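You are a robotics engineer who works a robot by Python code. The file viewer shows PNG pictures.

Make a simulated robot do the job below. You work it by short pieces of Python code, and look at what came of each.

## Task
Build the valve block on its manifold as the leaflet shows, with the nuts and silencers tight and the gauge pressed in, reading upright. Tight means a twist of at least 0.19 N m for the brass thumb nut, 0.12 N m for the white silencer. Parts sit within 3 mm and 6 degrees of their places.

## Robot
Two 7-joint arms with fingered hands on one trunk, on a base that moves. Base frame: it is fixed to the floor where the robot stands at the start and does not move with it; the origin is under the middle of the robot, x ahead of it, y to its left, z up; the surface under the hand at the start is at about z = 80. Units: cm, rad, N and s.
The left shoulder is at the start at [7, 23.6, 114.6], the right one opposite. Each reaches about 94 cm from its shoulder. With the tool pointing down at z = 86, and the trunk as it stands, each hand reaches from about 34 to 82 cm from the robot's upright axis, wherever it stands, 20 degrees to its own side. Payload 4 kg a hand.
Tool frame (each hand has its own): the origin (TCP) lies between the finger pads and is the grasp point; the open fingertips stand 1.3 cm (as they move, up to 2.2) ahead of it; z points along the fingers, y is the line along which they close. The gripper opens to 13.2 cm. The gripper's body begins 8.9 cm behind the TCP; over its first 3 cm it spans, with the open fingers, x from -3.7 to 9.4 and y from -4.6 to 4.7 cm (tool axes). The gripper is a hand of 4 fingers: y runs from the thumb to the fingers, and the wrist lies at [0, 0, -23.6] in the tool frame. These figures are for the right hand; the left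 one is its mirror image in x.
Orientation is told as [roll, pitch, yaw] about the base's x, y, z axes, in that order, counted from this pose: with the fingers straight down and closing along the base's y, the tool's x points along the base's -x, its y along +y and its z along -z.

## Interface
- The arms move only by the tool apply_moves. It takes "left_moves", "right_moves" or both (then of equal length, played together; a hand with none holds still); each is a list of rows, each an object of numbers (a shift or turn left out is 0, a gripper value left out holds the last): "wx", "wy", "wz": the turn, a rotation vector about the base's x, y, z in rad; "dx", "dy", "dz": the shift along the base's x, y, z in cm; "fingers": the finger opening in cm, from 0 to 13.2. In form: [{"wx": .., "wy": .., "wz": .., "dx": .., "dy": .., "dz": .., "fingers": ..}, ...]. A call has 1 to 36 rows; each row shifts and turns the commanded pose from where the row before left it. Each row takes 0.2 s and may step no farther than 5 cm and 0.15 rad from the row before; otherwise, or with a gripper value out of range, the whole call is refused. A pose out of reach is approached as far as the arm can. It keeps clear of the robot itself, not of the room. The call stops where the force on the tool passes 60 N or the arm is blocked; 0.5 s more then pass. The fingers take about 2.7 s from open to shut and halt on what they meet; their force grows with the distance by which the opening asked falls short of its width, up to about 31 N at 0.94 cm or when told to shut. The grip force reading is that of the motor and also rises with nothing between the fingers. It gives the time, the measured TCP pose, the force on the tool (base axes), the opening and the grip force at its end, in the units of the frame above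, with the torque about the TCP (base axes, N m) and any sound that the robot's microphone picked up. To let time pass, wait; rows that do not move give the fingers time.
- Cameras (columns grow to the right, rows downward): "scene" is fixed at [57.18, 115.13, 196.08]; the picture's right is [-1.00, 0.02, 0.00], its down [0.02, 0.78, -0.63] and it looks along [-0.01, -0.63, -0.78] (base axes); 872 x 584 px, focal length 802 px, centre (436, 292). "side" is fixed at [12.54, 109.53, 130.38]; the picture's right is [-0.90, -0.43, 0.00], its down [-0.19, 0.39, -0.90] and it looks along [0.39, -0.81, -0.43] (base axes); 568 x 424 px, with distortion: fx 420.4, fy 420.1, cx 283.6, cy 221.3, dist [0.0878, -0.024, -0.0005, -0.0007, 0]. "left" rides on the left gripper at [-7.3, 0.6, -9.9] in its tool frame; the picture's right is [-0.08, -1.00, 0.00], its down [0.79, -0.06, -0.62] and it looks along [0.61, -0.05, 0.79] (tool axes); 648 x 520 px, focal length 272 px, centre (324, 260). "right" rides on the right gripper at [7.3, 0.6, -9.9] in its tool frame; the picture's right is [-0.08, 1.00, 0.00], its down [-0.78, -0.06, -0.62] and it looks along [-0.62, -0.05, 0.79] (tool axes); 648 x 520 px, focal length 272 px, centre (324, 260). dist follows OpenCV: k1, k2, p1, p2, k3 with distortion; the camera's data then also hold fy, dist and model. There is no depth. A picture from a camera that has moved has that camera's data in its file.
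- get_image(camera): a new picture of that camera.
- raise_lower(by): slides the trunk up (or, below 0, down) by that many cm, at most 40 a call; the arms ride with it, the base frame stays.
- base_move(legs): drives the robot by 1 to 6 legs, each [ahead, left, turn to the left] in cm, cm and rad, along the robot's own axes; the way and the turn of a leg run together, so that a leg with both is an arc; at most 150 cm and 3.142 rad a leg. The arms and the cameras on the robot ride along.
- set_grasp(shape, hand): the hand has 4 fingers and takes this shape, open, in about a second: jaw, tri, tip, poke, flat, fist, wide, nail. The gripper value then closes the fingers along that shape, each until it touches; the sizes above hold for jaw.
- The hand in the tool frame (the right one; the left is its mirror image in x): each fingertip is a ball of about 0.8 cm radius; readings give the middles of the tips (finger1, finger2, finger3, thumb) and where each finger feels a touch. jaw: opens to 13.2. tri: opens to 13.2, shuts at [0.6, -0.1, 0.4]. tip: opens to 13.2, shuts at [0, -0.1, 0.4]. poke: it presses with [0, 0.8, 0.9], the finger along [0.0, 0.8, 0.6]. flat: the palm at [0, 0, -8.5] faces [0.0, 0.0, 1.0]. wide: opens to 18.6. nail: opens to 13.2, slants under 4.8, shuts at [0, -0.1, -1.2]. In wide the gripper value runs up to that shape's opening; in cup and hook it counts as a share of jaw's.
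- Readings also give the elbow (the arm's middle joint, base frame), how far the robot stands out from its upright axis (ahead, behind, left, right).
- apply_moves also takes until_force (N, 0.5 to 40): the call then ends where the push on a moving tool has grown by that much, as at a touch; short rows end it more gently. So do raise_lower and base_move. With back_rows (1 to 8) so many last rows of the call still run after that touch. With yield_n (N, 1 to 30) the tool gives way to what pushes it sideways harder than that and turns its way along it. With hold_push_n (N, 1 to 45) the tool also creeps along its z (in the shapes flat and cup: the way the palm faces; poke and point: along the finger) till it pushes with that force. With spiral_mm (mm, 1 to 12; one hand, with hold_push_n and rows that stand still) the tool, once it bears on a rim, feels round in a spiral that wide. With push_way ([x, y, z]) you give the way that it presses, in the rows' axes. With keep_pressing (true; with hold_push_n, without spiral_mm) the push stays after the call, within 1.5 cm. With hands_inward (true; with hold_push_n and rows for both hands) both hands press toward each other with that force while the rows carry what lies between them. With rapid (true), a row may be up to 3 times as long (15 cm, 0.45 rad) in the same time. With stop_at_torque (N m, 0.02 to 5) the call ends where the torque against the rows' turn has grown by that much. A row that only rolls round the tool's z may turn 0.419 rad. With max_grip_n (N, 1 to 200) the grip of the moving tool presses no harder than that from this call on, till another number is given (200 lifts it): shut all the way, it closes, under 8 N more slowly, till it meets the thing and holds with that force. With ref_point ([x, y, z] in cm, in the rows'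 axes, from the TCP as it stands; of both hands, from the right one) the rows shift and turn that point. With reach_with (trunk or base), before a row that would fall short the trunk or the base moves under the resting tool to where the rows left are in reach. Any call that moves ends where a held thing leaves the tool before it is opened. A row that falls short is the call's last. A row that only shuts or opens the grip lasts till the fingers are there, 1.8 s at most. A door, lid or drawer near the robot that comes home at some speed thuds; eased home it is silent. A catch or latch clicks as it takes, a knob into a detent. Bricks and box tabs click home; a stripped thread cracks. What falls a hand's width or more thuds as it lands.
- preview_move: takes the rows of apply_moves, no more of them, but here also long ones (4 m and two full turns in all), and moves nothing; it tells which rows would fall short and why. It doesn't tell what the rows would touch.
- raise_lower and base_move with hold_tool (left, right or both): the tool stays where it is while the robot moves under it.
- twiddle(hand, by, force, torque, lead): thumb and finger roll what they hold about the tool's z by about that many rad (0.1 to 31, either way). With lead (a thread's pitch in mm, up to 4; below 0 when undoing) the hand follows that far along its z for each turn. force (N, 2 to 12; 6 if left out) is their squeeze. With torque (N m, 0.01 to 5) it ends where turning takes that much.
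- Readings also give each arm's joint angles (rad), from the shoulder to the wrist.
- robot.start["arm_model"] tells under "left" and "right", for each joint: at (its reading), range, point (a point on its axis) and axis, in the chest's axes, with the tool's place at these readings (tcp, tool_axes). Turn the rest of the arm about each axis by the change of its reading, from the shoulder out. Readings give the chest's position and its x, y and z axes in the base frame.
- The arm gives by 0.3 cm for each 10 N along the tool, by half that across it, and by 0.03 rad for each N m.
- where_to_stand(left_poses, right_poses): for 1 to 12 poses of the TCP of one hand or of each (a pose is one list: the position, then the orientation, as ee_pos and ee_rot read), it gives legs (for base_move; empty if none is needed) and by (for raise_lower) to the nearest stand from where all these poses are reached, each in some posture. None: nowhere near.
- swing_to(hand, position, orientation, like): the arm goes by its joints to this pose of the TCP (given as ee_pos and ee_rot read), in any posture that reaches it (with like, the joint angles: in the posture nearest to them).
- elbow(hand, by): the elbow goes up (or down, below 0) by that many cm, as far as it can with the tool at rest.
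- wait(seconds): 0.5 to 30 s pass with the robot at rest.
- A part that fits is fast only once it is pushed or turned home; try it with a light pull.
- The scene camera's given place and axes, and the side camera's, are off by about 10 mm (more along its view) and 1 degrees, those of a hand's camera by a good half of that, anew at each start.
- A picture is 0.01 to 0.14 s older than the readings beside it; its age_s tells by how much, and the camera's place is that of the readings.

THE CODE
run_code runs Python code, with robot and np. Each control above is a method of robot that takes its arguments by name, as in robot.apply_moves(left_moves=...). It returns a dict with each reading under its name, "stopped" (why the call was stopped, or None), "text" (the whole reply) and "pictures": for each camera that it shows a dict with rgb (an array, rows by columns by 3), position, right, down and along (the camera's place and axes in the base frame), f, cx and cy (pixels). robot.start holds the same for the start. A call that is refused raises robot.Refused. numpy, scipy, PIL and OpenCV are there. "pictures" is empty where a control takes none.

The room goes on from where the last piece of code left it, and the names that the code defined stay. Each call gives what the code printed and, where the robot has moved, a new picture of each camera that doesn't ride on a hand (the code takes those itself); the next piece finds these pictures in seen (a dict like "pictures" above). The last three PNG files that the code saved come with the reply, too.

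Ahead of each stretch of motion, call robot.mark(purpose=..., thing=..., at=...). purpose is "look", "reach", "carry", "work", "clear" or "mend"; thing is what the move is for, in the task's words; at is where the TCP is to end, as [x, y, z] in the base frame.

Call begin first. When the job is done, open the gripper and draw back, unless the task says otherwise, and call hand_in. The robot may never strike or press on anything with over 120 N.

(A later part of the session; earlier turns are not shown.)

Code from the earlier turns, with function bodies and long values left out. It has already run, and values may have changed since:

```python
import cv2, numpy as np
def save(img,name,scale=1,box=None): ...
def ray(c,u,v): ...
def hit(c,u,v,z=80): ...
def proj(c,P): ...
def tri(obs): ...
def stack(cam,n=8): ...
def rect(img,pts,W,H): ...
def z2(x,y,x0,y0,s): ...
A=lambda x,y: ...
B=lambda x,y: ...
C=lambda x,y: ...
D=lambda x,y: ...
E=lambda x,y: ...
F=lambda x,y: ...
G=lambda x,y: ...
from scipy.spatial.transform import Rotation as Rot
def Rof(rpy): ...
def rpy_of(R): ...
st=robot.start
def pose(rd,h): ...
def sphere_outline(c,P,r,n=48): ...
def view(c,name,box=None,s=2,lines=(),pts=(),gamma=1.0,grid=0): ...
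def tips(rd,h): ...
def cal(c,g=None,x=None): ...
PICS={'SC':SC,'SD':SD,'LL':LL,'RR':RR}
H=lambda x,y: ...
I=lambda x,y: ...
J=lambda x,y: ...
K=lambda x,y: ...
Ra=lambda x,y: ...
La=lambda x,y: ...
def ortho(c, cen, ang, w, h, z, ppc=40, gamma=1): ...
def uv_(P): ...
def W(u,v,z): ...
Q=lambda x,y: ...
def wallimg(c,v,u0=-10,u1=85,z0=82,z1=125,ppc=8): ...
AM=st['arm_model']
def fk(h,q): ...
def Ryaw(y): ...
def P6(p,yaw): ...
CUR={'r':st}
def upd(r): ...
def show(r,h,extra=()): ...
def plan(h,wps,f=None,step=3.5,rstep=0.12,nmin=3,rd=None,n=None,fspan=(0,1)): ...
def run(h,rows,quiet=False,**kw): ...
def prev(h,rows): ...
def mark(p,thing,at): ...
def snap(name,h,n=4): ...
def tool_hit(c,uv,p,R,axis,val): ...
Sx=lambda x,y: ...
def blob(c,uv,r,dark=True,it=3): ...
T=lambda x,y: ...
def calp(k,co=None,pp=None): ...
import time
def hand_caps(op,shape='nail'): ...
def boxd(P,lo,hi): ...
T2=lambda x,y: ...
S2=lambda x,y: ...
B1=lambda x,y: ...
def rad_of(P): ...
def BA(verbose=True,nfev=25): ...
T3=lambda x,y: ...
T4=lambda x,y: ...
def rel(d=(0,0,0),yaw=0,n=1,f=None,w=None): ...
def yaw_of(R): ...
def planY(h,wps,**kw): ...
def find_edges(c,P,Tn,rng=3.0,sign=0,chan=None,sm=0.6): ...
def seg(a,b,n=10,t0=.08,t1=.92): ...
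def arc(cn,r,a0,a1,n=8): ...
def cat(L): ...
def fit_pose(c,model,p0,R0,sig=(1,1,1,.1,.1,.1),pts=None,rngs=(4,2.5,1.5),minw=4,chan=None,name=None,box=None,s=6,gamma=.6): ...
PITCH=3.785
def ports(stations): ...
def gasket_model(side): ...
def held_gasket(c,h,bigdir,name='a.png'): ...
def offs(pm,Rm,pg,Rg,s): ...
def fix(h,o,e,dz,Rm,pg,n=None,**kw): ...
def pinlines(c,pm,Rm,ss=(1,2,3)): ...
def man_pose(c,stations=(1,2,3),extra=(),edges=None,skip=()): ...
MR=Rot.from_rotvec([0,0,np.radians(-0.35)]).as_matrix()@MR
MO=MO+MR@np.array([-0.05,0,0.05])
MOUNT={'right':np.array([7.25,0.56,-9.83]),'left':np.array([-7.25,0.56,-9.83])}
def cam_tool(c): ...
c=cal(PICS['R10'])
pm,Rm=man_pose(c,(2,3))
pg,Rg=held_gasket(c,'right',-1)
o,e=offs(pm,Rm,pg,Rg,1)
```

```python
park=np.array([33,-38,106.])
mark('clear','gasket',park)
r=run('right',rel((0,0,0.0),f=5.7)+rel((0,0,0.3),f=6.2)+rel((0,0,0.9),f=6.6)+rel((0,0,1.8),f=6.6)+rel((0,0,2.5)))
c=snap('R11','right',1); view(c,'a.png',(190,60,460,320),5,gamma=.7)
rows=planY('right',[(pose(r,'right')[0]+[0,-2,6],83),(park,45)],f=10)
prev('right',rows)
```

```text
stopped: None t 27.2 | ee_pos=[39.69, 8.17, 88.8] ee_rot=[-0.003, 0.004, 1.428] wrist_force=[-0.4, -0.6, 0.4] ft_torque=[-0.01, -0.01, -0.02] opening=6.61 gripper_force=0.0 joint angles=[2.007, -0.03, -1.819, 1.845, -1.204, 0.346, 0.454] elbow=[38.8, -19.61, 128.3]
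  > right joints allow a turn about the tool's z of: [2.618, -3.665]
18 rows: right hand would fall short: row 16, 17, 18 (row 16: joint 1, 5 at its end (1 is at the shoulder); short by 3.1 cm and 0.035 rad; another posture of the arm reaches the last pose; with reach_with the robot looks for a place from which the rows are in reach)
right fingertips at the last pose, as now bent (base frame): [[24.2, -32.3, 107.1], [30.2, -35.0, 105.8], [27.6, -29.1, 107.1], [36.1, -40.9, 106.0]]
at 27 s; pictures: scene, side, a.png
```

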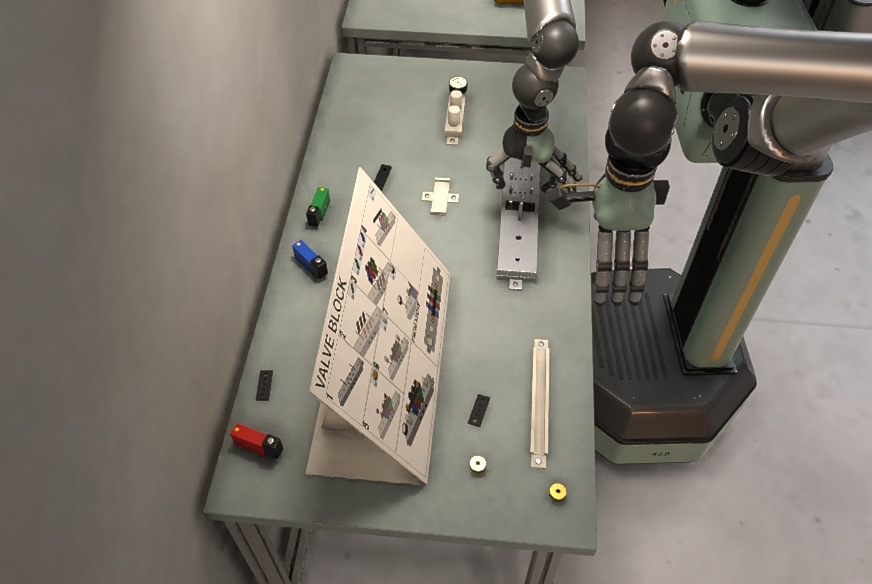

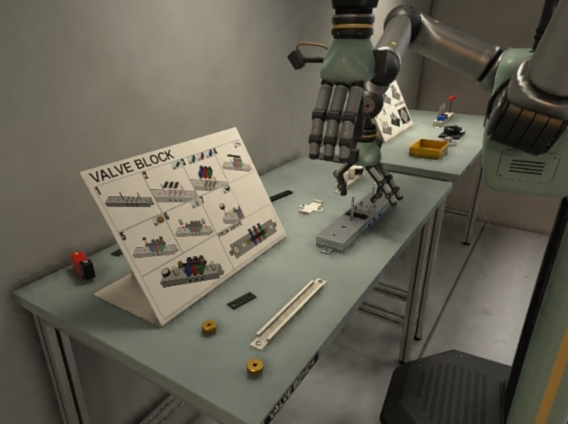

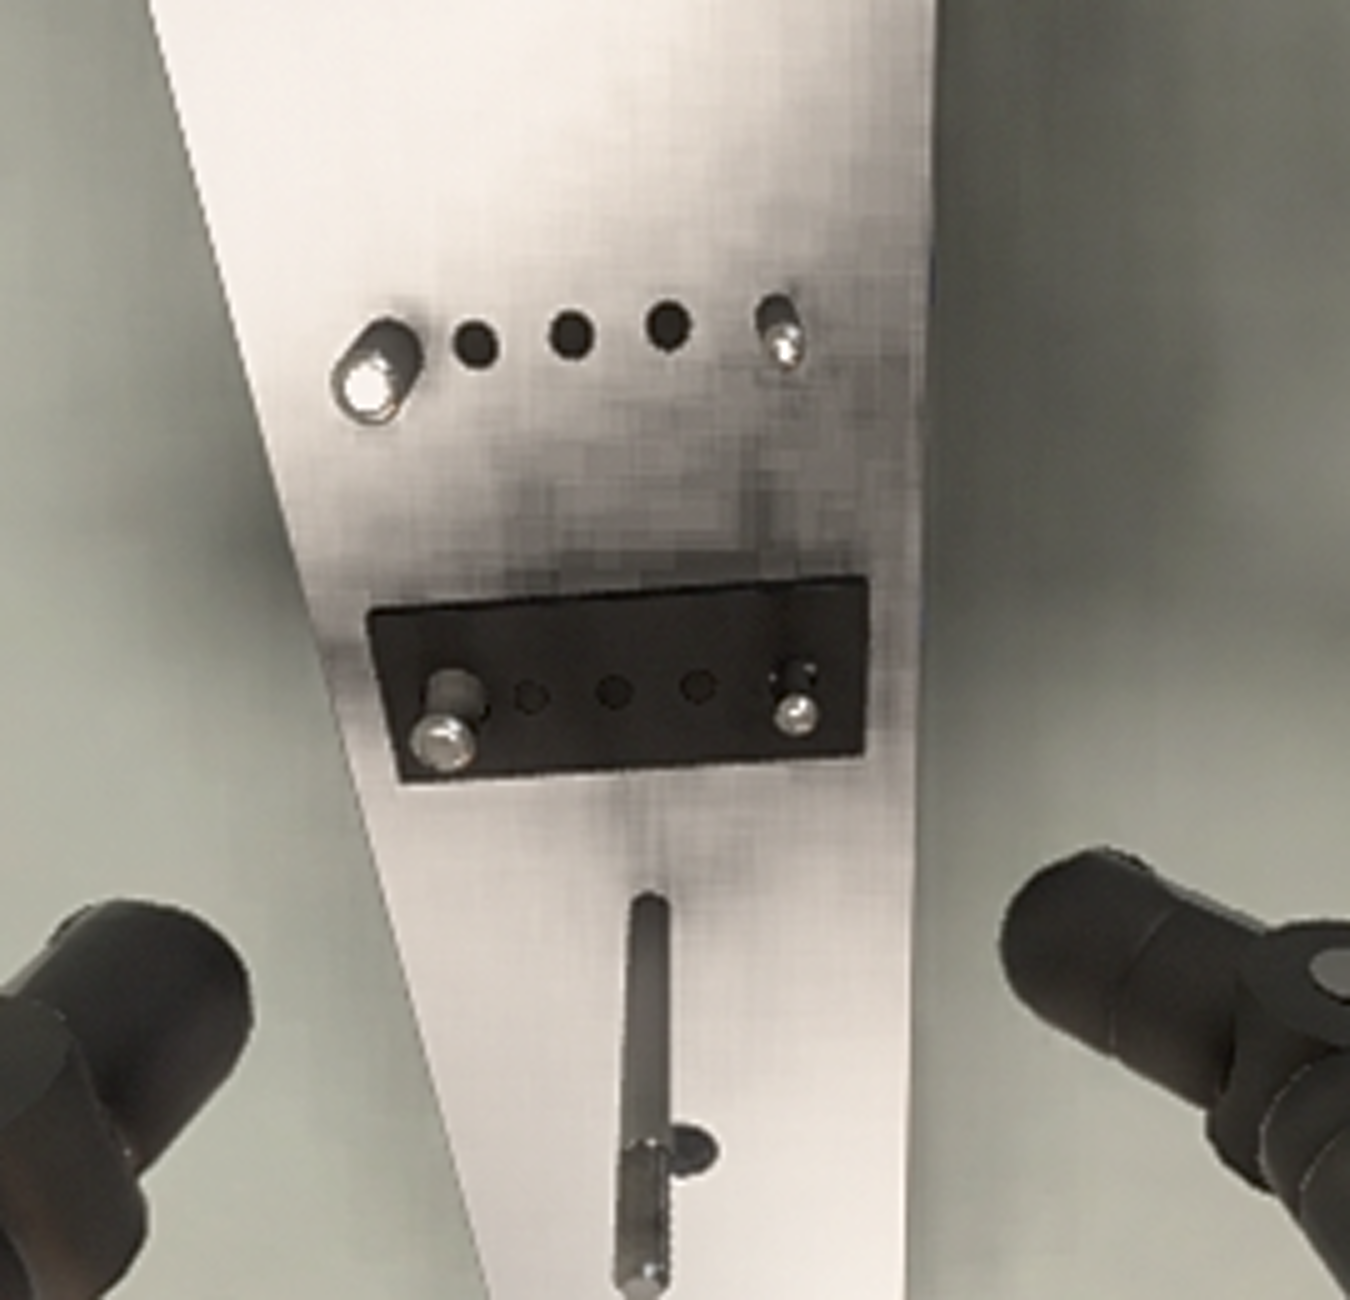

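```python
def emu(h,seq,stand,rd=None):
    su,sv,hd,by=stand; S_=W(su,sv,by); Ri=Rot.from_rotvec([0,0,-np.radians(hd)]).as_matrix()
    p,R=pose(rd or CUR['r'],h); y=yaw_of(R); rows=[]
    for P,yw in seq:
        q=Ri@(np.array(P,float)-S_); d=q-p; rows.append(dict(dx=float(d[0]),dy=float(d[1]),dz=float(d[2]),wz=float(np.radians(yw-hd-y)))); p=q; y=yw-hd
    try: t=robot.preview_move(**{h+'_moves':rows})['text'].split('\n')[0]
    except robot.Refused as e: t='refused '+str(e)
    return t
Lseq=[(W(56.6,43.5,95),130),(W(56.6,43.5,80.1),160),(W(40,40,95),130),(W(9,38.5,92),83),(W(9,38.5,83.2),83),(W(9,38.5,95),83),(W(45,50,113),150),(W(55.3,77,113),178),(W(55.3,79.7,80.1),178),(W(55.3,77,112),178),(W(40,50,112),220),(W(5.3,38.5,93),263),(W(5.3,38.5,83.2),263)]
Rseq=[(W(5,45,100),60),(W(20,72,100),41),(W(28.7,76.7,83),41),(W(18,70,95),41),(W(12.8,38.5,95),-97),(W(12.8,38.5,86),-97),(W(12.8,38.5,96),-97),(W(15.3,77.7,95),-12),(W(15.3,77.7,83),-12)]
for stand in [(25,15,-7,10),(25,15,-7,20),(25,18,-7,20),(22,16,0,15),(30,14,-15,15),(20,18,-15,15)]:
    print(stand); print('  L',emu('left',Lseq,stand)[:330]); print('  R',emu('right',Rseq,stand)[:330])
```

```text
(25, 15, -7, 10)
  L left hand would fall short: row 1, 2, 3, 4, 5, 6, 7, 8, 9, 10, 11, 12, 13 (row 1: joint 4, 5 at its end (1 is at the shoulder); short by 12.4 cm and 0.942 rad; the last pose is in reach with the trunk moved by -60.0 cm; with reach_with the robot looks for a place from which the rows are in reach)
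  R right hand would fall short: row 1, 5, 6, 7, 8 (row 1: joint 4 at its end (1 is at the shoulder); short by 7.4 cm and 0.052 rad; another posture of the arm reaches the last pose; with reach_with the robot looks for a place from which the rows are in reach)
(25, 15, -7, 20)
  L left hand would fall short: row 1, 2, 3, 4, 5, 6, 7, 8, 9, 10, 12, 13 (row 1: joint 4, 5 at its end (1 is at the shoulder); short by 16.8 cm and 0.995 rad; no clear posture reaches the last pose from here; it does with the base -7.1 cm ahead and -7.1 to the left; it does with the tool turned by [-0.192, -0.192, 0.0] rad about th
  R right hand would fall short: row 1, 5, 6, 7, 8 (row 1: joint 4, 5 at its end (1 is at the shoulder); short by 4.1 cm and 0.035 rad; another posture of the arm reaches the last pose; with reach_with the robot looks for a place from which the rows are in reach)
(25, 18, -7, 20)
  L left hand would fall short: row 1, 2, 3, 4, 5, 6, 7, 8, 9, 10, 11, 12, 13 (row 1: joint 4, 5 at its end (1 is at the shoulder); short by 21.2 cm and 1.257 rad; no clear posture reaches the last pose from here; it does with the base -7.1 cm ahead and -7.1 to the left; it does with the tool turned by [-0.192, -0.192, 0.0] rad abou
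  R right hand would fall short: row 1, 2, 5, 6, 7, 8 (row 1: joint 4, 5 at its end (1 is at the shoulder); short by 8.8 cm and 0.07 rad; another posture of the arm reaches the last pose; with reach_with the robot looks for a place from which the rows are in reach)
(22, 16, 0, 15)
  L left hand would fall short: row 1, 2, 3, 4, 5, 6, 7, 8, 9, 10, 11, 12, 13 (row 1: joint 4, 5 at its end (1 is at the shoulder); short by 7.4 cm and 0.471 rad; no clear posture reaches the last pose from here; it does with the base -7.1 cm ahead and -7.1 to the left; it does with the tool turned by [-0.209, -0.157, 0.0] rad about
  R right hand would fall short: row 1, 2, 5, 6, 7, 8 (row 1: joint 4, 5 at its end (1 is at the shoulder); short by 10.4 cm and 0.122 rad; another posture of the arm reaches the last pose; with reach_with the robot looks for a place from which the rows are in reach)
(30, 14, -15, 15)
  L left hand would fall short: row 1, 2, 3, 4, 5, 6, 7, 9, 10, 12, 13 (row 1: joint 4, 5 at its end (1 is at the shoulder); short by 18.8 cm and 1.292 rad; no clear posture reaches the last pose from here; it does with the base 0.0 cm ahead and -10.0 to the left; it does with the tool turned by [-0.314, -0.419, 0.0] rad about the b
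  R right hand would fall short: row 3, 5, 6, 7, 8 (row 3: joint 2, 3 at its end (1 is at the shoulder); short by 0.7 cm and 0.0 rad; another posture of the arm reaches the last pose; with reach_with the robot looks for a place from which the rows are in reach)
(20, 18, -15, 15)
  L left hand would fall short: row 1, 2, 3, 4, 5, 6, 7, 8, 9, 10, 11, 12, 13 (row 1: joint 4, 5 at its end (1 is at the shoulder); short by 17.1 cm and 1.204 rad; another posture of the arm reaches the last pose; with reach_with the robot looks for a place from which the rows are in reach)
  R right hand would fall short: row 1, 3, 4, 5, 6, 7, 8 (row 1: joint 4, 5 at its end (1 is at the shoulder); short by 2.1 cm and 0.0 rad; another posture of the arm reaches the last pose; with reach_with the robot looks for a place from which the rows are in reach)
at 27 s; pictures: scene, side
```

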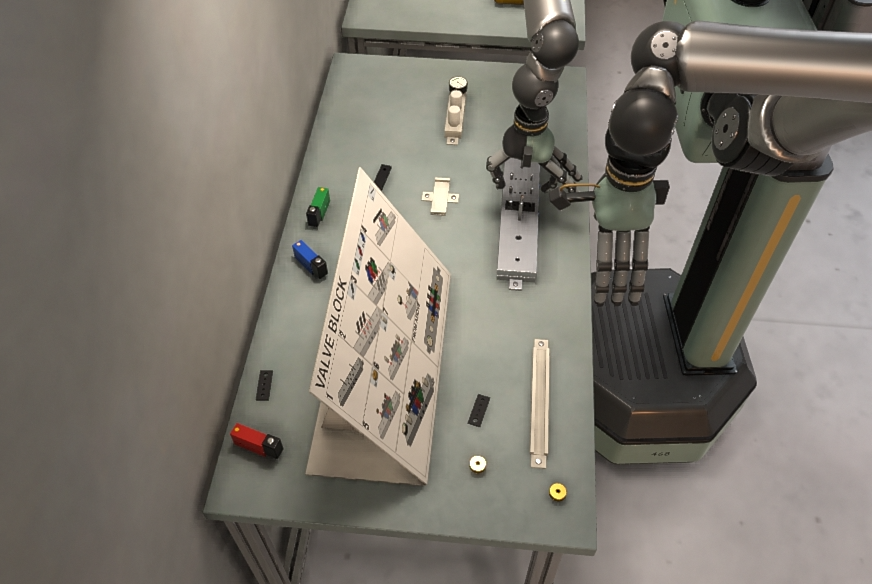

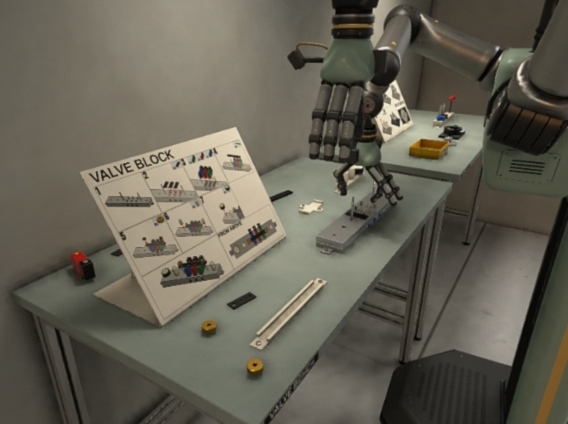

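```python
LIM=np.array(AM['left']['range'])
def rotm(a,t):
    K=np.array([[0,-a[2],a[1]],[a[2],0,-a[0]],[-a[1],a[0],0]]); return np.eye(3)+np.sin(t)*K+(1-np.cos(t))*K@K
AMn={h:dict(p=np.array(AM[h]['point']),a=np.array(AM[h]['axis'])/np.linalg.norm(AM[h]['axis'],axis=1)[:,None],at=np.array(AM[h]['at']),tcp=np.array(AM[h]['tcp']),R=np.array(AM[h]['tool_axes']).T) for h in AM}
def fk(h,q):
    m=AMn[h]; R=np.eye(3); t=np.zeros(3); pts=np.zeros((7,3)); axs=np.zeros((7,3))
    for i in range(7):
        p=m['p'][i]; pts[i]=R@p+t; axs[i]=R@m['a'][i]; Ri=rotm(m['a'][i],q[i]-m['at'][i]); t=R@(p-Ri@p)+t; R=R@Ri
    return R@m['tcp']+t,R@m['R'],pts,axs
def ik5(h,P,q0,mar=0.04,it=60):
    """position + tool pointing down, yaw free; chest axes"""
    q=np.array(q0,float)
    for _ in range(it):
        p,R,pts,axs=fk(h,q); e=np.r_[P-p,20*np.cross(R[:,2],[0,0,-1])[:2]]
        if np.linalg.norm(e)<0.03 and R[2,2]<0: return q,pts
        J=np.vstack([np.cross(axs,p-pts).T,20*axs.T[:2]]); 
        for k in range(3):
            dq=J.T@np.linalg.solve(J@J.T+1.0*np.eye(5),e); bl=((q<=LIM[:,0]+mar+1e-6)&(dq<0))|((q>=LIM[:,1]-mar-1e-6)&(dq>0))
            if not bl.any(): break
            J[:,bl]=0
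        q=np.clip(q+dq*min(1,0.4/max(np.abs(dq).max(),1e-9)),LIM[:,0]+mar,LIM[:,1]-mar)
    return None,None
rng=np.random.default_rng(0)
def sols(h,P,n=12):
    out=[]
    for i in range(n):
        q0=np.array([rng.uniform(.3,2.6),rng.uniform(-.3,1.4),rng.uniform(-2.3,.3),rng.uniform(.8,2.3),rng.uniform(-1.3,0.5),rng.uniform(-.5,1.2),0])
        q,pts=ik5(h,np.array(P,float),q0,it=35)
        if q is not None: out.append((q,pts))
    return out
for zrel in (-28,-38,-48,-58):
    print('tcp z - shoulder z',zrel)
    for y in (-45,-23.6,-10,0,15):
        print('  y',y,' '.join('%d:%d'%(x,len(sols('right',(x,y,zrel),6))) for x in (16,22,28,34,40,55,60,65,70,75)))
```

```text
tcp z - shoulder z -28
  y -45 16:0 22:0 28:3 34:2 40:3 55:5 60:4 65:3 70:0 75:0
  y -23.6 16:0 22:0 28:0 34:0 40:5 55:4 60:4 65:4 70:6 75:0
  y -10 16:0 22:0 28:0 34:6 40:6 55:5 60:5 65:4 70:6 75:0
  y 0 16:0 22:4 28:4 34:6 40:4 55:6 60:5 65:4 70:1 75:0
  y 15 16:0 22:6 28:6 34:5 40:5 55:0 60:0 65:0 70:0 75:0
tcp z - shoulder z -38
  y -45 16:0 22:4 28:5 34:4 40:6 55:4 60:6 65:6 70:2 75:0
  y -23.6 16:0 22:0 28:0 34:5 40:6 55:5 60:4 65:6 70:5 75:0
  y -10 16:0 22:0 28:4 34:4 40:5 55:6 60:6 65:4 70:4 75:0
  y 0 16:3 22:4 28:6 34:6 40:5 55:5 60:5 65:5 70:0 75:0
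  y 15 16:0 22:0 28:6 34:5 40:4 55:0 60:0 65:0 70:0 75:0
tcp z - shoulder z -48
  y -45 16:6 22:6 28:6 34:4 40:6 55:5 60:4 65:5 70:0 75:0
  y -23.6 16:0 22:5 28:5 34:6 40:5 55:3 60:4 65:6 70:4 75:0
  y -10 16:5 22:4 28:5 34:4 40:6 55:5 60:3 65:6 70:3 75:0
  y 0 16:5 22:2 28:4 34:5 40:6 55:5 60:5 65:6 70:0 75:0
  y 15 16:0 22:5 28:5 34:6 40:6 55:0 60:0 65:0 70:0 75:0
tcp z - shoulder z -58
  y -45 16:6 22:5 28:6 34:6 40:6 55:5 60:5 65:0 70:0 75:0
  y -23.6 16:5 22:6 28:5 34:6 40:6 55:6 60:5 65:6 70:0 75:0
  y -10 16:3 22:6 28:6 34:5 40:5 55:6 60:6 65:3 70:0 75:0
  y 0 16:6 22:5 28:6 34:5 40:6 55:4 60:6 65:0 70:0 75:0
  y 15 16:5 22:5 28:5 34:6 40:6 55:0 60:0 65:0 70:0 75:0
at 27 s; pictures: none, as the robot has not moved
```

```python
def segpts(a,b,n=7): return a+(b-a)*np.linspace(0,1,n)[:,None]
def arm_pts(pts,tcp):
    return np.vstack([segpts(pts[2],pts[3],5),segpts(pts[3],pts[4]),pts[5],segpts(pts[5],tcp,5)[1:3]]),np.r_[[5.2]*5,[4.5]*7,4.2,[4.5]*2]
def chest_clear(pts,tcp):
    P,r_=arm_pts(pts,tcp); d=np.linalg.norm(np.maximum(np.maximum(np.array([-12,-15,-14])-P,P-np.array([11.5,15,14])),0),axis=1); return (d-r_)[1:].min()
LEAF=np.array([W(u,50.7+14.9*t,80+26.4*t) for u in np.linspace(28.3,70.4,22) for t in np.linspace(0,1,10)])
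def leaf_clear(Pw,r_): return (np.linalg.norm(Pw[:,None]-LEAF[None],axis=2).min(1)-r_).min()
# table of postures with the tool down
TAB={}
def sample(h,N=9000):
    out=[]
    for i in range(N):
        q=np.array([rng.uniform(-1.0,2.9),rng.uniform(-.36,1.7),rng.uniform(-2.5,1.0),rng.uniform(.15,2.47),0,0,0])
        for _ in range(12):
            p,R,pts,axs=fk(h,q); e=np.cross(R[:,2],[0,0,-1]); 
            if np.linalg.norm(e)<2e-3: break
            q[4:6]+=np.clip(np.linalg.lstsq(axs[4:6].T[:2],e[:2],rcond=None)[0],-.6,.6)
        if np.linalg.norm(e)<2e-3 and R[2,2]<0 and abs(q[4])<1.44 and abs(q[5])<1.95: out.append((q.copy(),p,pts))
    return out
t0=time.time(); TAB['right']=sample('right',12000); print(len(TAB['right']),time.time()-t0)
TPos=np.array([t[1] for t in TAB['right']])
def best(h,Pw,stand,k=10,ret=False):
    su,sv,hd,by=stand; S_=W(su,sv,114.5+by); Rh=Rot.from_rotvec([0,0,np.radians(hd)]).as_matrix(); P=Rh.T@(np.array(Pw,float)-S_)
    m=np.array([1,1 if h=='right' else -1,1]); P=P*m; b=(-9,None)
    for i in np.argsort(np.linalg.norm(TPos-P,axis=1))[:k]:
        q,pts=ik5('right',P,TAB['right'][i][0],mar=0.02,it=12)
        if q is None: continue
        mg=np.minimum(q-LIM[:,0],LIM[:,1]-q)[:6].min(); A_,r_=arm_pts(pts,P); cl=chest_clear(pts,P); lc=leaf_clear((A_*m)@Rh.T+S_,r_)
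        sc_=min(mg/0.1,cl/1.5,lc/2.0)
        if sc_>b[0]: b=(sc_,(q,round(mg,2),round(cl,1),round(lc,1),(pts[3]*m)@Rh.T+S_))
    return b if ret else b[0]
TL={'s3':W(5.3,38.5,83.2),'s3h':W(5.3,38.5,92),'s2':W(9,38.5,86),'g3':W(55.3,79.7,80.1),'g3h':W(55.3,78,110),'red':W(66.3,78.5,83),'nA':W(66.5,43.1,82),'nB':W(69.9,30.7,82),'st2':W(1.9,38.5,91)}
TR={'s1':W(12.8,38.5,86),'s1h':W(12.8,38.5,95),'s3':W(5.3,38.5,95),'blue':W(28.7,76.7,83),'green':W(15.3,77.7,83),'h2':W(-2.7,38.5,92),'gh':W(26,38.5,87),'gauge':W(-22.2,53.3,85)}
print(list(TL),list(TR))
t0=time.time()
for stand in [(u,v,hd,by) for u in(22,29) for v in(14,18) for hd in(-20,-7) for by in(20,28)]:
    print(stand,np.round([best('left',P,stand) for P in TL.values()],1),np.round([best('right',P,stand) for P in TR.values()],1))
print(time.time()-t0)
```

```text
5338 8.120424747467041
['s3', 's3h', 's2', 'g3', 'g3h', 'red', 'nA', 'nB', 'st2'] ['s1', 's1h', 's3', 'blue', 'green', 'h2', 'gh', 'gauge']
(22, 14, -20, 20) [1.8 1.7 2.4 3.1 1.4 4.3 4.3 3.7 1.1] [ 3.5  1.6  0.7 -9.  -9.   1.   1.6  4.6]
(22, 14, -20, 28) [2.  1.8 2.9 3.7 2.4 4.3 4.5 5.9 1. ] [ 3.6  3.3  2.4 -9.  -9.   2.9  2.7  5.6]
(22, 14, -7, 20) [ 0.6  0.2  0.9  2.6  2.3  3.3  4.5  3.7 -9. ] [ 2.3  0.2 -9.   0.6  3.3 -9.   2.7  4.2]
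(22, 14, -7, 28) [ 1.1  0.6  1.7 -9.   2.8 -9.   4.5  5.8 -0.3] [ 3.4  2.   1.1 -9.   1.7  1.7  2.9  5.3]
(22, 18, -20, 20) [1.5 1.  1.8 3.4 1.3 4.4 3.7 3.7 0.4] [ 2.7  0.7 -9.  -9.   1.1 -9.   1.1  4.3]
(22, 18, -20, 28) [2.1 1.4 2.9 4.2 2.1 4.4 4.5 5.8 1.2] [ 3.6  2.4  1.5 -9.  -9.   2.   2.6  5.4]
(22, 18, -7, 20) [ 1.  -9.   0.7  3.5  2.3  3.8  4.2  3.3 -9. ] [ 1.6 -9.  -9.   1.2  4.2 -9.   2.   4.6]
(22, 18, -7, 28) [ 0.9  0.9  2.1  3.3  3.   4.1  4.5  5.5 -0.1] [3.6 1.4 0.4 0.6 3.5 1.  2.7 4.8]
(29, 14, -20, 20) [ 0.5  0.3  1.   3.8  1.9  4.4  3.1  2.3 -1.4] [ 2.7  0.7  0.3 -9.   1.5  1.2  2.9  2.9]
(29, 14, -20, 28) [ 1.1  0.4  1.2  3.   2.6  3.1  4.5  4.6 -1.1] [ 4.2  2.5  2.1 -9.  -9.   3.1  3.3  4.6]
(29, 14, -7, 20) [-1.4 -9.  -0.4  2.8  2.5  3.9  4.   2.4 -9. ] [ 1.4 -9.  -9.   2.2  3.8 -9.   3.1  4.6]
(29, 14, -7, 28) [-1.5 -1.4  0.2  0.6  2.8  1.8  4.5  4.7 -9. ] [3.7 1.2 0.9 1.2 4.1 2.  3.6 5.6]
(29, 18, -20, 20) [ 0.3 -9.   0.9  4.3  1.8  4.4  2.5  2.2 -1.4] [ 1.8 -9.  -9.  -9.   2.4  0.2  2.5  4.7]
(29, 18, -20, 28) [ 0.8  0.3  1.2  3.   2.6  3.8  4.5  4.5 -1. ] [ 3.7  1.6  1.2 -9.   1.7  2.3  2.9  5.1]
(29, 18, -7, 20) [-1.4 -9.  -0.2  3.7  2.6  4.4  3.2  2.  -9. ] [ 0.8 -9.  -9.   3.2  2.3 -9.   2.5  4.2]
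(29, 18, -7, 28) [-1.2 -1.3 -0.1  3.6  2.2  3.1  4.5  4.4 -9. ] [ 3.1  0.5 -9.   2.5  4.7  1.3  3.1  5.6]
3.4108059406280518
at 27 s; pictures: none, as the robot has not moved
```

```python
TL.update({'blue':W(28.7,76.7,83),'green':W(15.3,77.7,83),'bar':W(9.4,67.6,81.5),'g2':W(56.6,43.5,80.1)})
TR2={'h1':W(20.8,38.5,87),'h1h':W(20.8,38.5,95),'h2':W(-2.7,38.5,87),'h2h':W(-2.7,38.5,94),'gh':W(26,38.5,86),'ghh':W(26,38.5,94),'gauge':W(-22.2,53.3,85),'sil':W(-11.5,53.3,92)}
print(list(TL),list(TR2)); res=[]
for stand in [(u,v,hd,by) for u in(13,17,21) for v in(12,15,18) for hd in(-30,-22,-15) for by in(20,26)]:
    a=np.round([best('left',P,stand) for P in TL.values()],1);b=np.round([best('right',P,stand) for P in TR2.values()],1); res.append((min(a.min(),b.min()),stand,a,b))
for x in sorted(res,key=lambda x:-x[0])[:10]: print(x[1],x[2],x[3])
park=np.array([46,-34,97.])
rows=planY('right',[(pose(CUR['r'],'right')[0]+[0.5,-2.5,5.5],85),(park,105)],f=6.6)
t=prev('right',rows)
if 'every row' in t:
    mark('clear','gasket',park); r=run('right',rows)
```

```text
['s3', 's3h', 's2', 'g3', 'g3h', 'red', 'nA', 'nB', 'st2', 'blue', 'green', 'bar', 'g2'] ['h1', 'h1h', 'h2', 'h2h', 'gh', 'ghh', 'gauge', 'sil']
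(21, 12, -22, 26) [2.8 2.6 2.6 2.2 2.1 3.6 4.5 5.7 1.8 2.9 1.8 3.5 3.8] [2.4 2.3 4.3 2.6 2.1 1.2 5.2 3.9]
(21, 12, -22, 20) [2.3 2.4 3.2 3.4 1.1 4.  4.5 4.1 1.9 3.4 3.1 4.3 3.7] [2.2 2.3 2.8 1.4 1.1 1.  4.5 3.7]
(21, 15, -22, 26) [2.4 2.1 2.8 3.3 1.9 4.4 4.5 5.6 1.4 2.9 3.  3.5 3.8] [2.2 2.  3.6 1.9 2.4 1.  5.2 4. ]
(17, 15, -15, 26) [2.9 2.1 2.8 3.2 2.3 2.7 4.5 6.3 1.3 3.5 2.7 3.6 3.8] [2.1 1.7 3.1 1.2 2.2 0.8 5.4 3.7]
(21, 15, -15, 26) [1.8 1.2 2.4 3.5 2.5 4.2 4.5 5.4 0.8 3.5 1.7 2.7 3.8] [3.  2.6 3.  1.1 2.4 1.7 5.4 2.9]
(21, 18, -22, 26) [2.6 1.7 2.4 3.5 1.6 4.4 4.5 5.6 1.1 2.8 3.8 3.5 3.8] [2.1 1.7 3.  1.1 2.4 0.7 5.3 3.7]
(17, 12, -15, 20) [2.5 2.4 3.1 2.7 1.4 1.8 4.5 4.9 1.8 3.5 2.4 3.6 3.8] [2.1 2.1 2.2 0.6 1.  0.9 4.6 3.7]
(17, 18, -15, 26) [3.1 1.6 2.4 3.8 2.2 4.4 4.5 6.2 1.1 3.5 4.  3.8 3.8] [2.1 1.5 2.5 0.6 2.4 0.5 5.2 3.8]
(21, 12, -15, 20) [1.6 1.7 2.4 2.5 1.7 3.6 4.5 4.  0.8 2.5 1.2 2.5 3.8] [3.  2.9 2.1 0.5 2.  1.9 4.3 3.2]
(21, 15, -22, 20) [2.1 2.  2.6 3.3 1.1 4.3 4.3 4.  1.4 3.5 4.  4.2 3.2] [2.1 2.  2.1 0.5 1.  0.7 4.5 3.7]
16 rows: every row is in reach
right fingertips at the last pose, as now bent (base frame): [[36.9, -38.7, 98.1], [42.2, -34.9, 96.8], [35.8, -34.2, 98.1], [50.2, -32.8, 97.0]]
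stopped: None t 31.4 | ee_pos=[46.39, -33.76, 97.07] ee_rot=[-0.005, 0.005, 1.832] wrist_force=[0.1, -0.2, -0.5] ft_torque=[-0.07, 0.0, 0.01] opening=6.59 gripper_force=0.0 joint angles=[2.501, 0.935, -2.356, 2.009, -1.374, 0.454, -0.922] elbow=[22.12, -49.91, 131.1]
  > right joints allow a turn about the tool's z of: [3.84, -2.094]
at 31 s; pictures: scene, side
```

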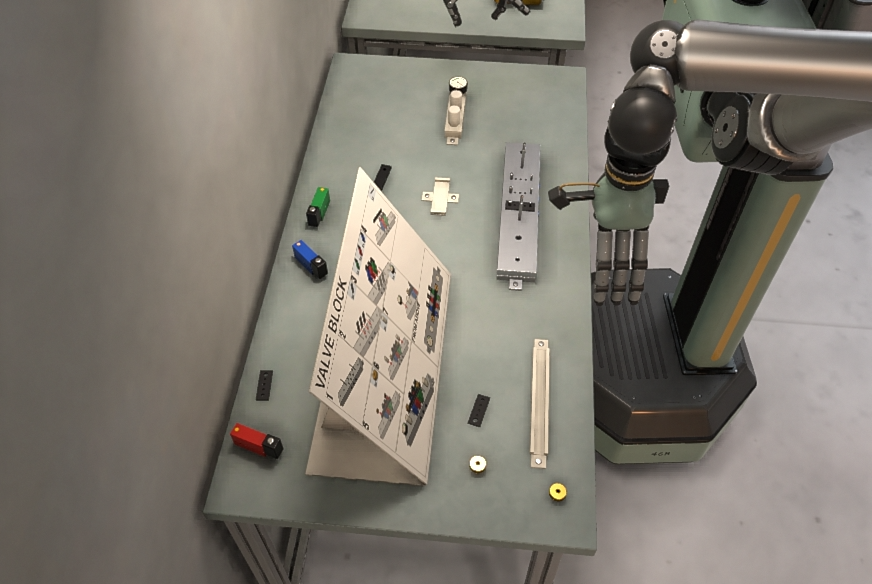

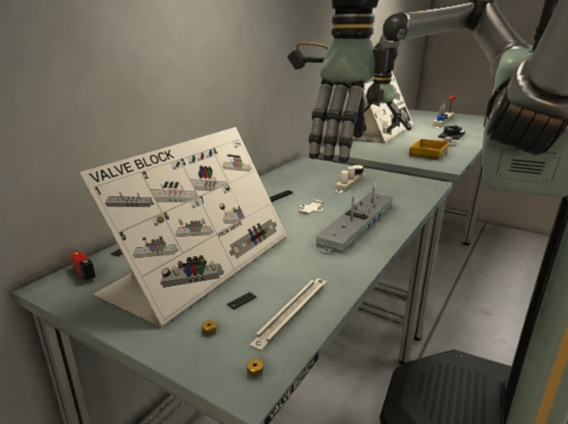

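```python
stand=(20,13.5,-21,24)
Lseq=[(W(56.6,43.5,112),60),(W(56.6,43.5,95),130),(W(56.6,43.5,80.1),160),(W(40,40,93),130),(W(9,38.5,92),83),(W(9,38.5,83.2),83),(W(9,38.5,95),83),(W(45,50,113),150),(W(55.3,77,113),178),(W(55.3,79.7,80.1),178),(W(55.3,77,112),178),(W(40,50,112),220),(W(5.3,38.5,93),263),(W(5.3,38.5,83.2),263)]
print(emu('left',Lseq,stand))
print(emu('left',Lseq[:5],stand))
for k in ['g2','s2','g3','g3h','red','nB','st2']: print(k,best('left',TL[k],stand,ret=True))
```

```text
left hand would fall short: row 1, 2, 3, 4, 5, 6, 7, 8, 10, 11, 12, 13, 14 (row 1: joint 4, 5 at its end (1 is at the shoulder); short by 10.5 cm and 0.524 rad; another posture of the arm reaches the last pose; with reach_with the robot looks for a place from which the rows are in reach)
left hand would fall short: row 1, 2, 3, 4, 5 (row 1: joint 4, 5 at its end (1 is at the shoulder); short by 10.5 cm and 0.524 rad; another posture of the arm reaches the last pose; with reach_with the robot looks for a place from which the rows are in reach)
g2 (np.float64(3.814062433765522), (array([-0.62,  1.4 , -0.36,  2.03, -0.67, -0.51,  0.  ]), np.float64(0.48), np.float64(19.8), np.float64(7.6), array([ 41.21,  70.42, 131.16])))
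s2 (np.float64(3.093600658028892), (array([ 1.32, -0.08, -2.09,  1.86, -1.16, -0.37,  0.  ]), np.float64(0.31), np.float64(7.7), np.float64(18.8), array([ 59.28,  21.  , 128.58])))
g3 (np.float64(2.9493661006503746), (array([ 1.3 ,  0.71, -2.27,  0.82, -0.74,  0.38,  0.  ]), np.float64(0.29), np.float64(15.3), np.float64(7.3), array([ 62.61,  47.97, 129.13])))
g3h (np.float64(1.6958876795133326), (array([ 2.11,  0.99, -2.36,  1.4 , -1.3 ,  0.33,  0.  ]), np.float64(0.17), np.float64(17.4), np.float64(15.3), array([ 58.29,  57.27, 147.2 ])))
red (np.float64(4.261723517607146), (array([ 1.17,  0.84, -1.88,  0.58, -0.98,  0.33, -0.  ]), np.float64(0.48), np.float64(16.2), np.float64(8.5), array([ 60.53,  52.17, 127.73])))
nB (np.float64(5.2680756953511), (array([-0.25,  1.74, -1.44,  1.99,  0.12, -0.25, -0.  ]), np.float64(0.53), np.float64(20.0), np.float64(19.7), array([ 43.95,  70.14, 140.94])))
st2 (np.float64(1.6598295706853994), (array([ 1.41, -0.24, -1.98,  1.73, -1.23, -0.21,  0.  ]), np.float64(0.17), np.float64(6.4), np.float64(23.3), array([ 56.95,  16.21, 132.14])))
at 31 s; pictures: scene, side
```

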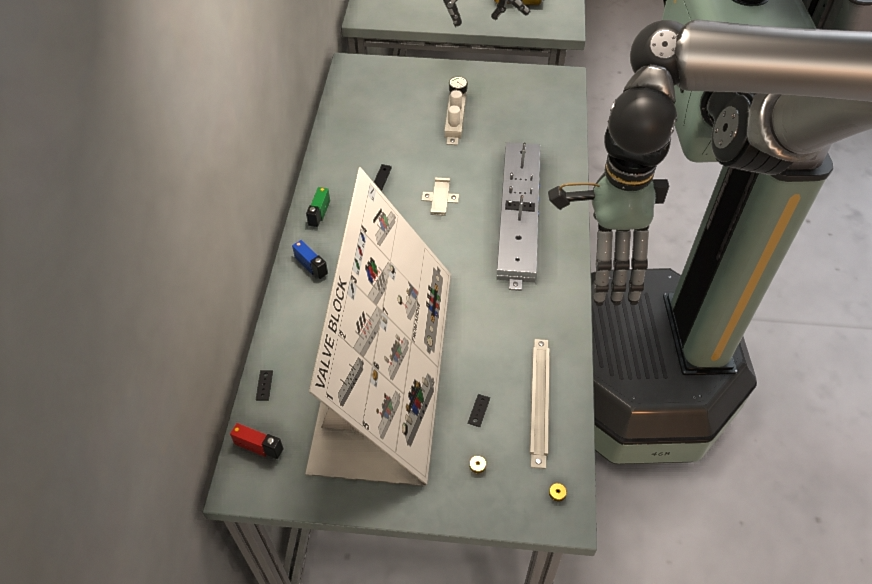

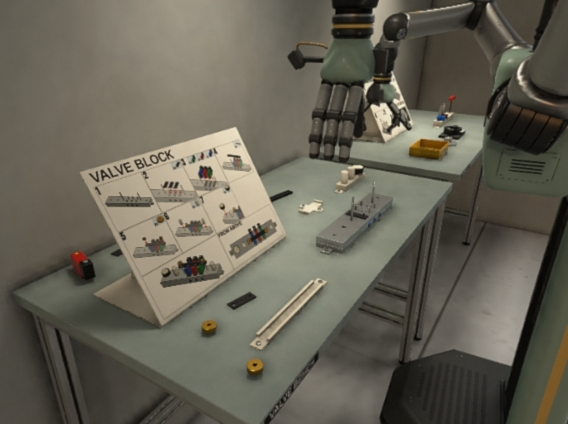

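```python
g2c=np.array([49.87,51.15,80.25]); a2=69.7
here=(0,0,0,0)
seq=[(g2c+[-3,-1,12],110),(g2c+[0,0,3],160),(g2c,160),(g2c+[0,0,5],160),(W(30,38,95),120),(W(5.3,38.5,92),83),(W(5.3,38.5,83.2),83),(W(5.3,38.5,95),83)]
print(emu('left',seq,here))
seq2=seq[:5]+[(W(9,38.5,92),83),(W(9,38.5,83.2),83),(W(9,38.5,95),83)]
print(emu('left',seq2,here))
seq3=[(g2c+[-3,-1,12],-10),(g2c+[0,0,3],-20),(g2c,-20),(g2c+[0,0,5],-20),(W(30,38,95),-60),(W(9,38.5,92),-97),(W(9,38.5,83.2),-97)]
print(emu('left',seq3,here))
```

```text
left hand would fall short: row 6, 7, 8 (row 6: joint 1, 2, 5 at its end (1 is at the shoulder); short by 11.2 cm and 0.297 rad; another posture of the arm reaches the last pose; with reach_with the robot looks for a place from which the rows are in reach)
left hand would fall short: row 6, 7, 8 (row 6: joint 1, 2, 5 at its end (1 is at the shoulder); short by 7.5 cm and 0.227 rad; another posture of the arm reaches the last pose; with reach_with the robot looks for a place from which the rows are in reach)
left hand would fall short: row 6, 7 (row 6: joint 1, 2, 5 at its end (1 is at the shoulder); short by 7.5 cm and 0.227 rad; another posture of the arm reaches the last pose; with reach_with the robot looks for a place from which the rows are in reach)
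at 31 s; pictures: scene, side
```

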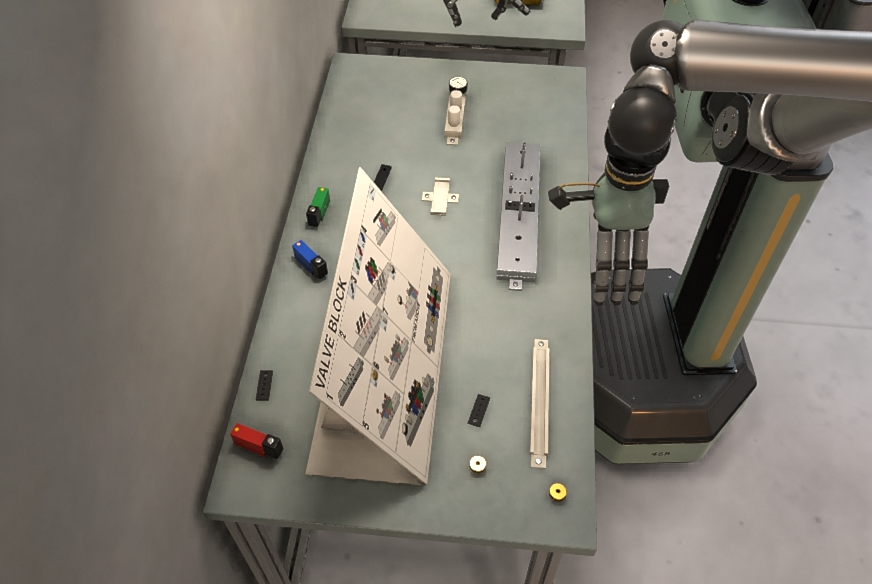

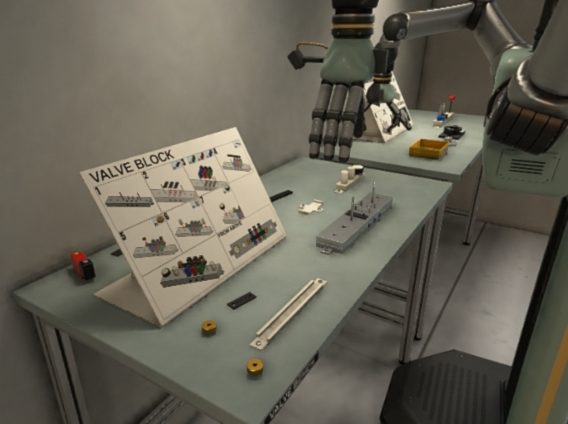

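```python
def chest(rd=None):
    rd=rd or CUR['r']; return np.array(rd['chest position']),np.array(rd['chest axes']).T
def ik6(h,Pw,Rw,q0,rd=None,it=80):
    o,Rc=chest(rd); P=Rc.T@(Pw-o); Rt=Rc.T@Rw; q=np.array(q0,float)
    for _ in range(it):
        p,R,pts,axs=fk(h,q); e=np.r_[P-p,20*Rot.from_matrix(Rt@R.T).as_rotvec()]
        if np.linalg.norm(e)<0.02: return q
        J=np.vstack([np.cross(axs,p-pts).T,20*axs.T]); dq=J.T@np.linalg.solve(J@J.T+np.eye(6),e)
        q=np.clip(q+dq*min(1,.3/np.abs(dq).max()),LIM[:,0]+.03,LIM[:,1]-.03)
def world_arm(h,q,rd=None):
    o,Rc=chest(rd); p,R,pts,_=fk(h,q); return o+Rc@p,Rc@R,pts@Rc.T+o
def hand_cloud(h):
    Pp,rad=hand_caps(13.2 if False else 6); s=1 if h=='right' else -1
    ex=[((7.8*s,.6,-10.4),2.0),((4*s,0,-11),1.5),((0,0,-11),4.6),((0,-7.6,.4),1),((0,-7,-3),1.2),((0,7.5,.4),1)]
    return np.vstack([Pp[::3],[e[0] for e in ex]]),np.r_[rad[::3],[e[1] for e in ex]]
hov=g2c+[-1.5,-0.5,9.5]; q_now=np.array(CUR['r']['left_joint angles']); HC=hand_cloud('left')
for q0 in [(0.3,1.0,-0.6,1.6,-1.2,-.3,0),(0.8,1.0,-1.1,1.6,-1.2,0,0),(1.3,1.0,-1.5,1.6,-1.2,0,0),(1.8,1.0,-2.0,1.6,-1.2,.3,0)]:
    q=ik6('left',hov,Ryaw(155),q0)
    if q is None: print('none'); continue
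    dev=[];lc=[];zm_=[]
    for t in np.linspace(0,1,21):
        p,R,pts=world_arm('left',q_now*(1-t)+q*t); A_,r_=arm_pts(pts,p); Pw=p+HC[0]@R.T
        lc.append(min(leaf_clear(A_,r_),leaf_clear(Pw,HC[1]))); zm_.append((Pw[:,2]-HC[1]).min()); dev.append(p)
    print(q,'elbow',pts[3],'leaf',round(min(lc),1),'zmin',round(min(zm_),1),np.round(dev[5]),np.round(dev[10]),np.round(dev[15]))
```

```text
[ 2.32  1.16 -2.4   1.6  -1.44  0.27 -0.09] elbow [ 20.18  54.29 123.72] leaf 6.4 zmin 82.9 [ 31.  53. 104.] [36. 50. 92.] [43. 45. 86.]
[ 2.32  1.16 -2.4   1.6  -1.44  0.27 -0.09] elbow [ 20.18  54.29 123.72] leaf 6.4 zmin 82.9 [ 31.  53. 104.] [36. 50. 92.] [43. 45. 86.]
[ 2.32  1.16 -2.4   1.6  -1.44  0.27 -0.09] elbow [ 20.18  54.29 123.72] leaf 6.4 zmin 82.9 [ 31.  53. 104.] [36. 50. 92.] [43. 45. 86.]
[ 2.32  1.16 -2.4   1.6  -1.44  0.27 -0.09] elbow [ 20.18  54.29 123.72] leaf 6.4 zmin 82.9 [ 31.  53. 104.] [36. 50. 92.] [43. 45. 86.]
at 31 s; pictures: none, as the robot has not moved
```

```python
for stand_ in [(0,0,0,24),(0,0,0,15),(10,5,-12,24)]:
    print(stand_,emu('left',seq,stand_)[:250])
seq4=[(W(58,52,122),30),(W(58,46,100),100),(g2c+[0,0,8],150)]+seq[1:]
print(emu('left',seq4,stand)[:300])
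seq5=[(W(66,55,115),30),(W(64,45,95),100),(g2c+[0,0,8],150)]+seq[1:]
print(emu('left',seq5,stand)[:300])
```

```text
(0, 0, 0, 24) left hand would fall short: row 2, 3, 4, 5, 6, 7, 8 (row 2: joint 1 at its end (1 is at the shoulder); short by 7.4 cm and 0.663 rad; another posture of the arm reaches the last pose; with reach_with the robot looks for a place from which the rows ar
(0, 0, 0, 15) left hand would fall short: row 3, 6, 7, 8 (row 3: joint 1 at its end (1 is at the shoulder); short by 2.3 cm and 0.0 rad; another posture of the arm reaches the last pose; with reach_with the robot looks for a place from which the rows are in reach)
(10, 5, -12, 24) every row is in reach
left hand would fall short: row 7, 8 (row 7: joint 4, 5 at its end (1 is at the shoulder); short by 11.0 cm and 0.262 rad; another posture of the arm reaches the last pose; with reach_with the robot looks for a place from which the rows are in reach)
left hand would fall short: row 7, 8 (row 7: joint 4, 5 at its end (1 is at the shoulder); short by 11.0 cm and 0.262 rad; another posture of the arm reaches the last pose; with reach_with the robot looks for a place from which the rows are in reach)
at 31 s; pictures: scene, side
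```

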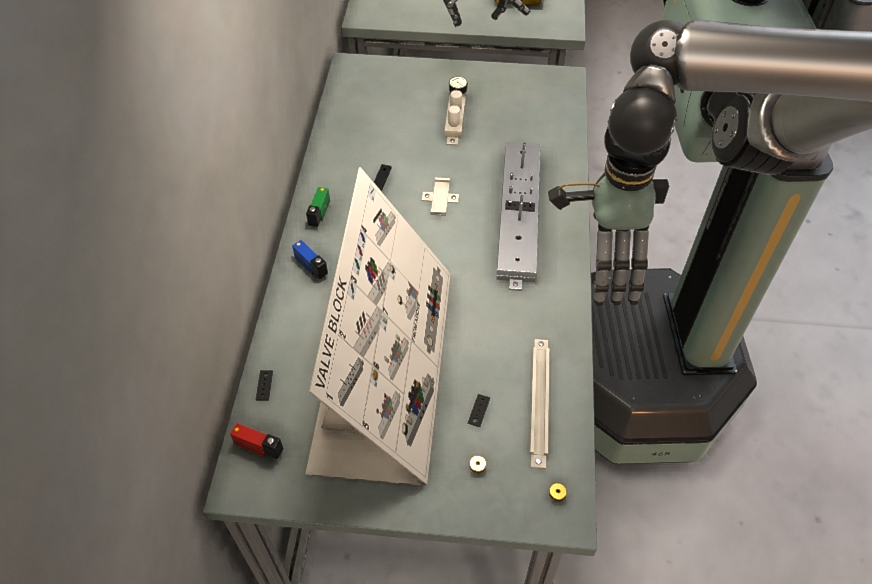

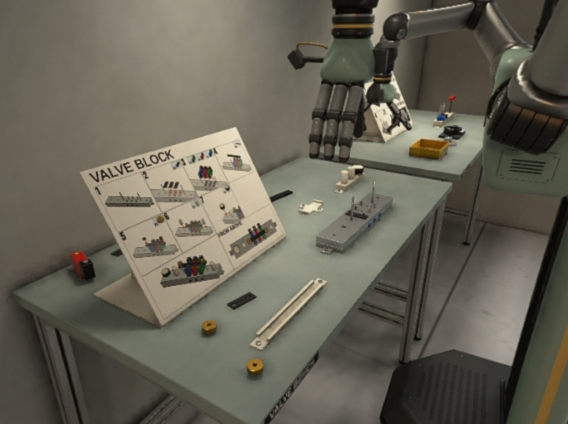

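```python
seqA=[(W(60,52,118),30),(W(59,46,99),110),(g2c+[0,0,8],150),(g2c,160),(g2c+[0,0,5],160),(W(45,45,88),150),(W(28,44,91),120),(W(5.3,38.5,92),83),(W(5.3,38.5,83.2),83),(W(5.3,38.5,93),83),
 (W(12,60,101),130),(W(25,75,108),173),(W(55.3,77,103),178),(W(55.3,79.7,80.1),178),(W(55.3,77,100),178),(W(25,75,105),178),(W(11,58,98),220),(W(9,38.5,92),263),(W(9,38.5,83.2),263)]
for stand_ in [(20,13.5,-21,24),(20,14,-21,21),(19,14,-21,24)]:
    print(stand_,emu('left',seqA[:13],stand_)[:250]); print(stand_,emu('left',[seqA[i] for i in (0,1,3,5,6,8,9,10,11,12,13,14,15,16,17,18)],stand_)[:250])
```

```text
(20, 13.5, -21, 24) every row is in reach
(20, 13.5, -21, 24) left hand would fall short: row 15, 16 (row 15: joint 5, 7 at its end (1 is at the shoulder); short by 12.9 cm and 0.471 rad; another posture of the arm reaches the last pose; with reach_with the robot looks for a place from which the rows are in rea
(20, 14, -21, 21) every row is in reach
(20, 14, -21, 21) left hand would fall short: row 15, 16 (row 15: joint 5, 7 at its end (1 is at the shoulder); short by 14.0 cm and 0.506 rad; another posture of the arm reaches the last pose; with reach_with the robot looks for a place from which the rows are in rea
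(19, 14, -21, 24) every row is in reach
(19, 14, -21, 24) left hand would fall short: row 15, 16 (row 15: joint 5, 7 at its end (1 is at the shoulder); short by 13.2 cm and 0.489 rad; another posture of the arm reaches the last pose; with reach_with the robot looks for a place from which the rows are in rea
at 31 s; pictures: scene, side
```

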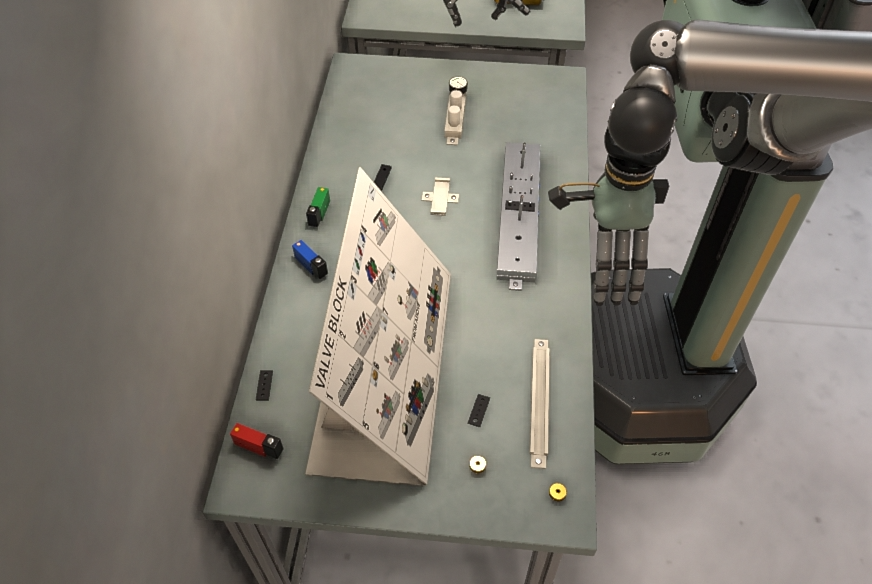

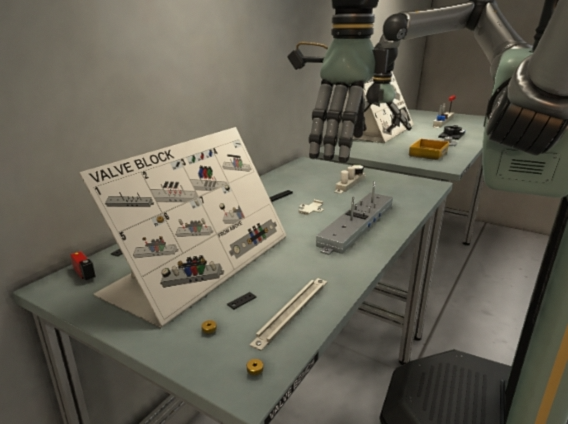

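```python
stand=(20,14,-21,23)
pre=[seqA[i] for i in (0,1,3,5,6)]
def T_(seq): 
    return emu('left',seq,stand)[:260]
print(T_(pre+[(W(12,60,101),150),(W(25,75,108),173),(W(55.3,79.7,80.1),178),(W(25,75,105),178),(W(11,58,98),40),(W(9,38.5,92),-97),(W(9,38.5,83.2),-97)]))
print(T_(pre+[(W(12,60,101),150),(W(25,75,108),156),(W(66,78.3,100),156),(W(66,78.3,83),156),(W(25,75,105),156),(W(11,58,98),60),(W(9,38.5,95),-7),(W(9,38.5,86),-7)]))
print(T_(pre+[(W(12,60,101),100),(W(26,74,100),41),(W(28.7,76.7,83),41),(W(20,70,98),41),(W(12.8,39.5,95),-97),(W(12.8,39.5,86),-97),(W(12,60,98),60),(W(15.3,77.7,83),168),(W(5.3,39.5,95),83),(W(5.3,39.5,86),83)]))
```

```text
every row is in reach
every row is in reach
every row is in reach
at 31 s; pictures: scene, side
```

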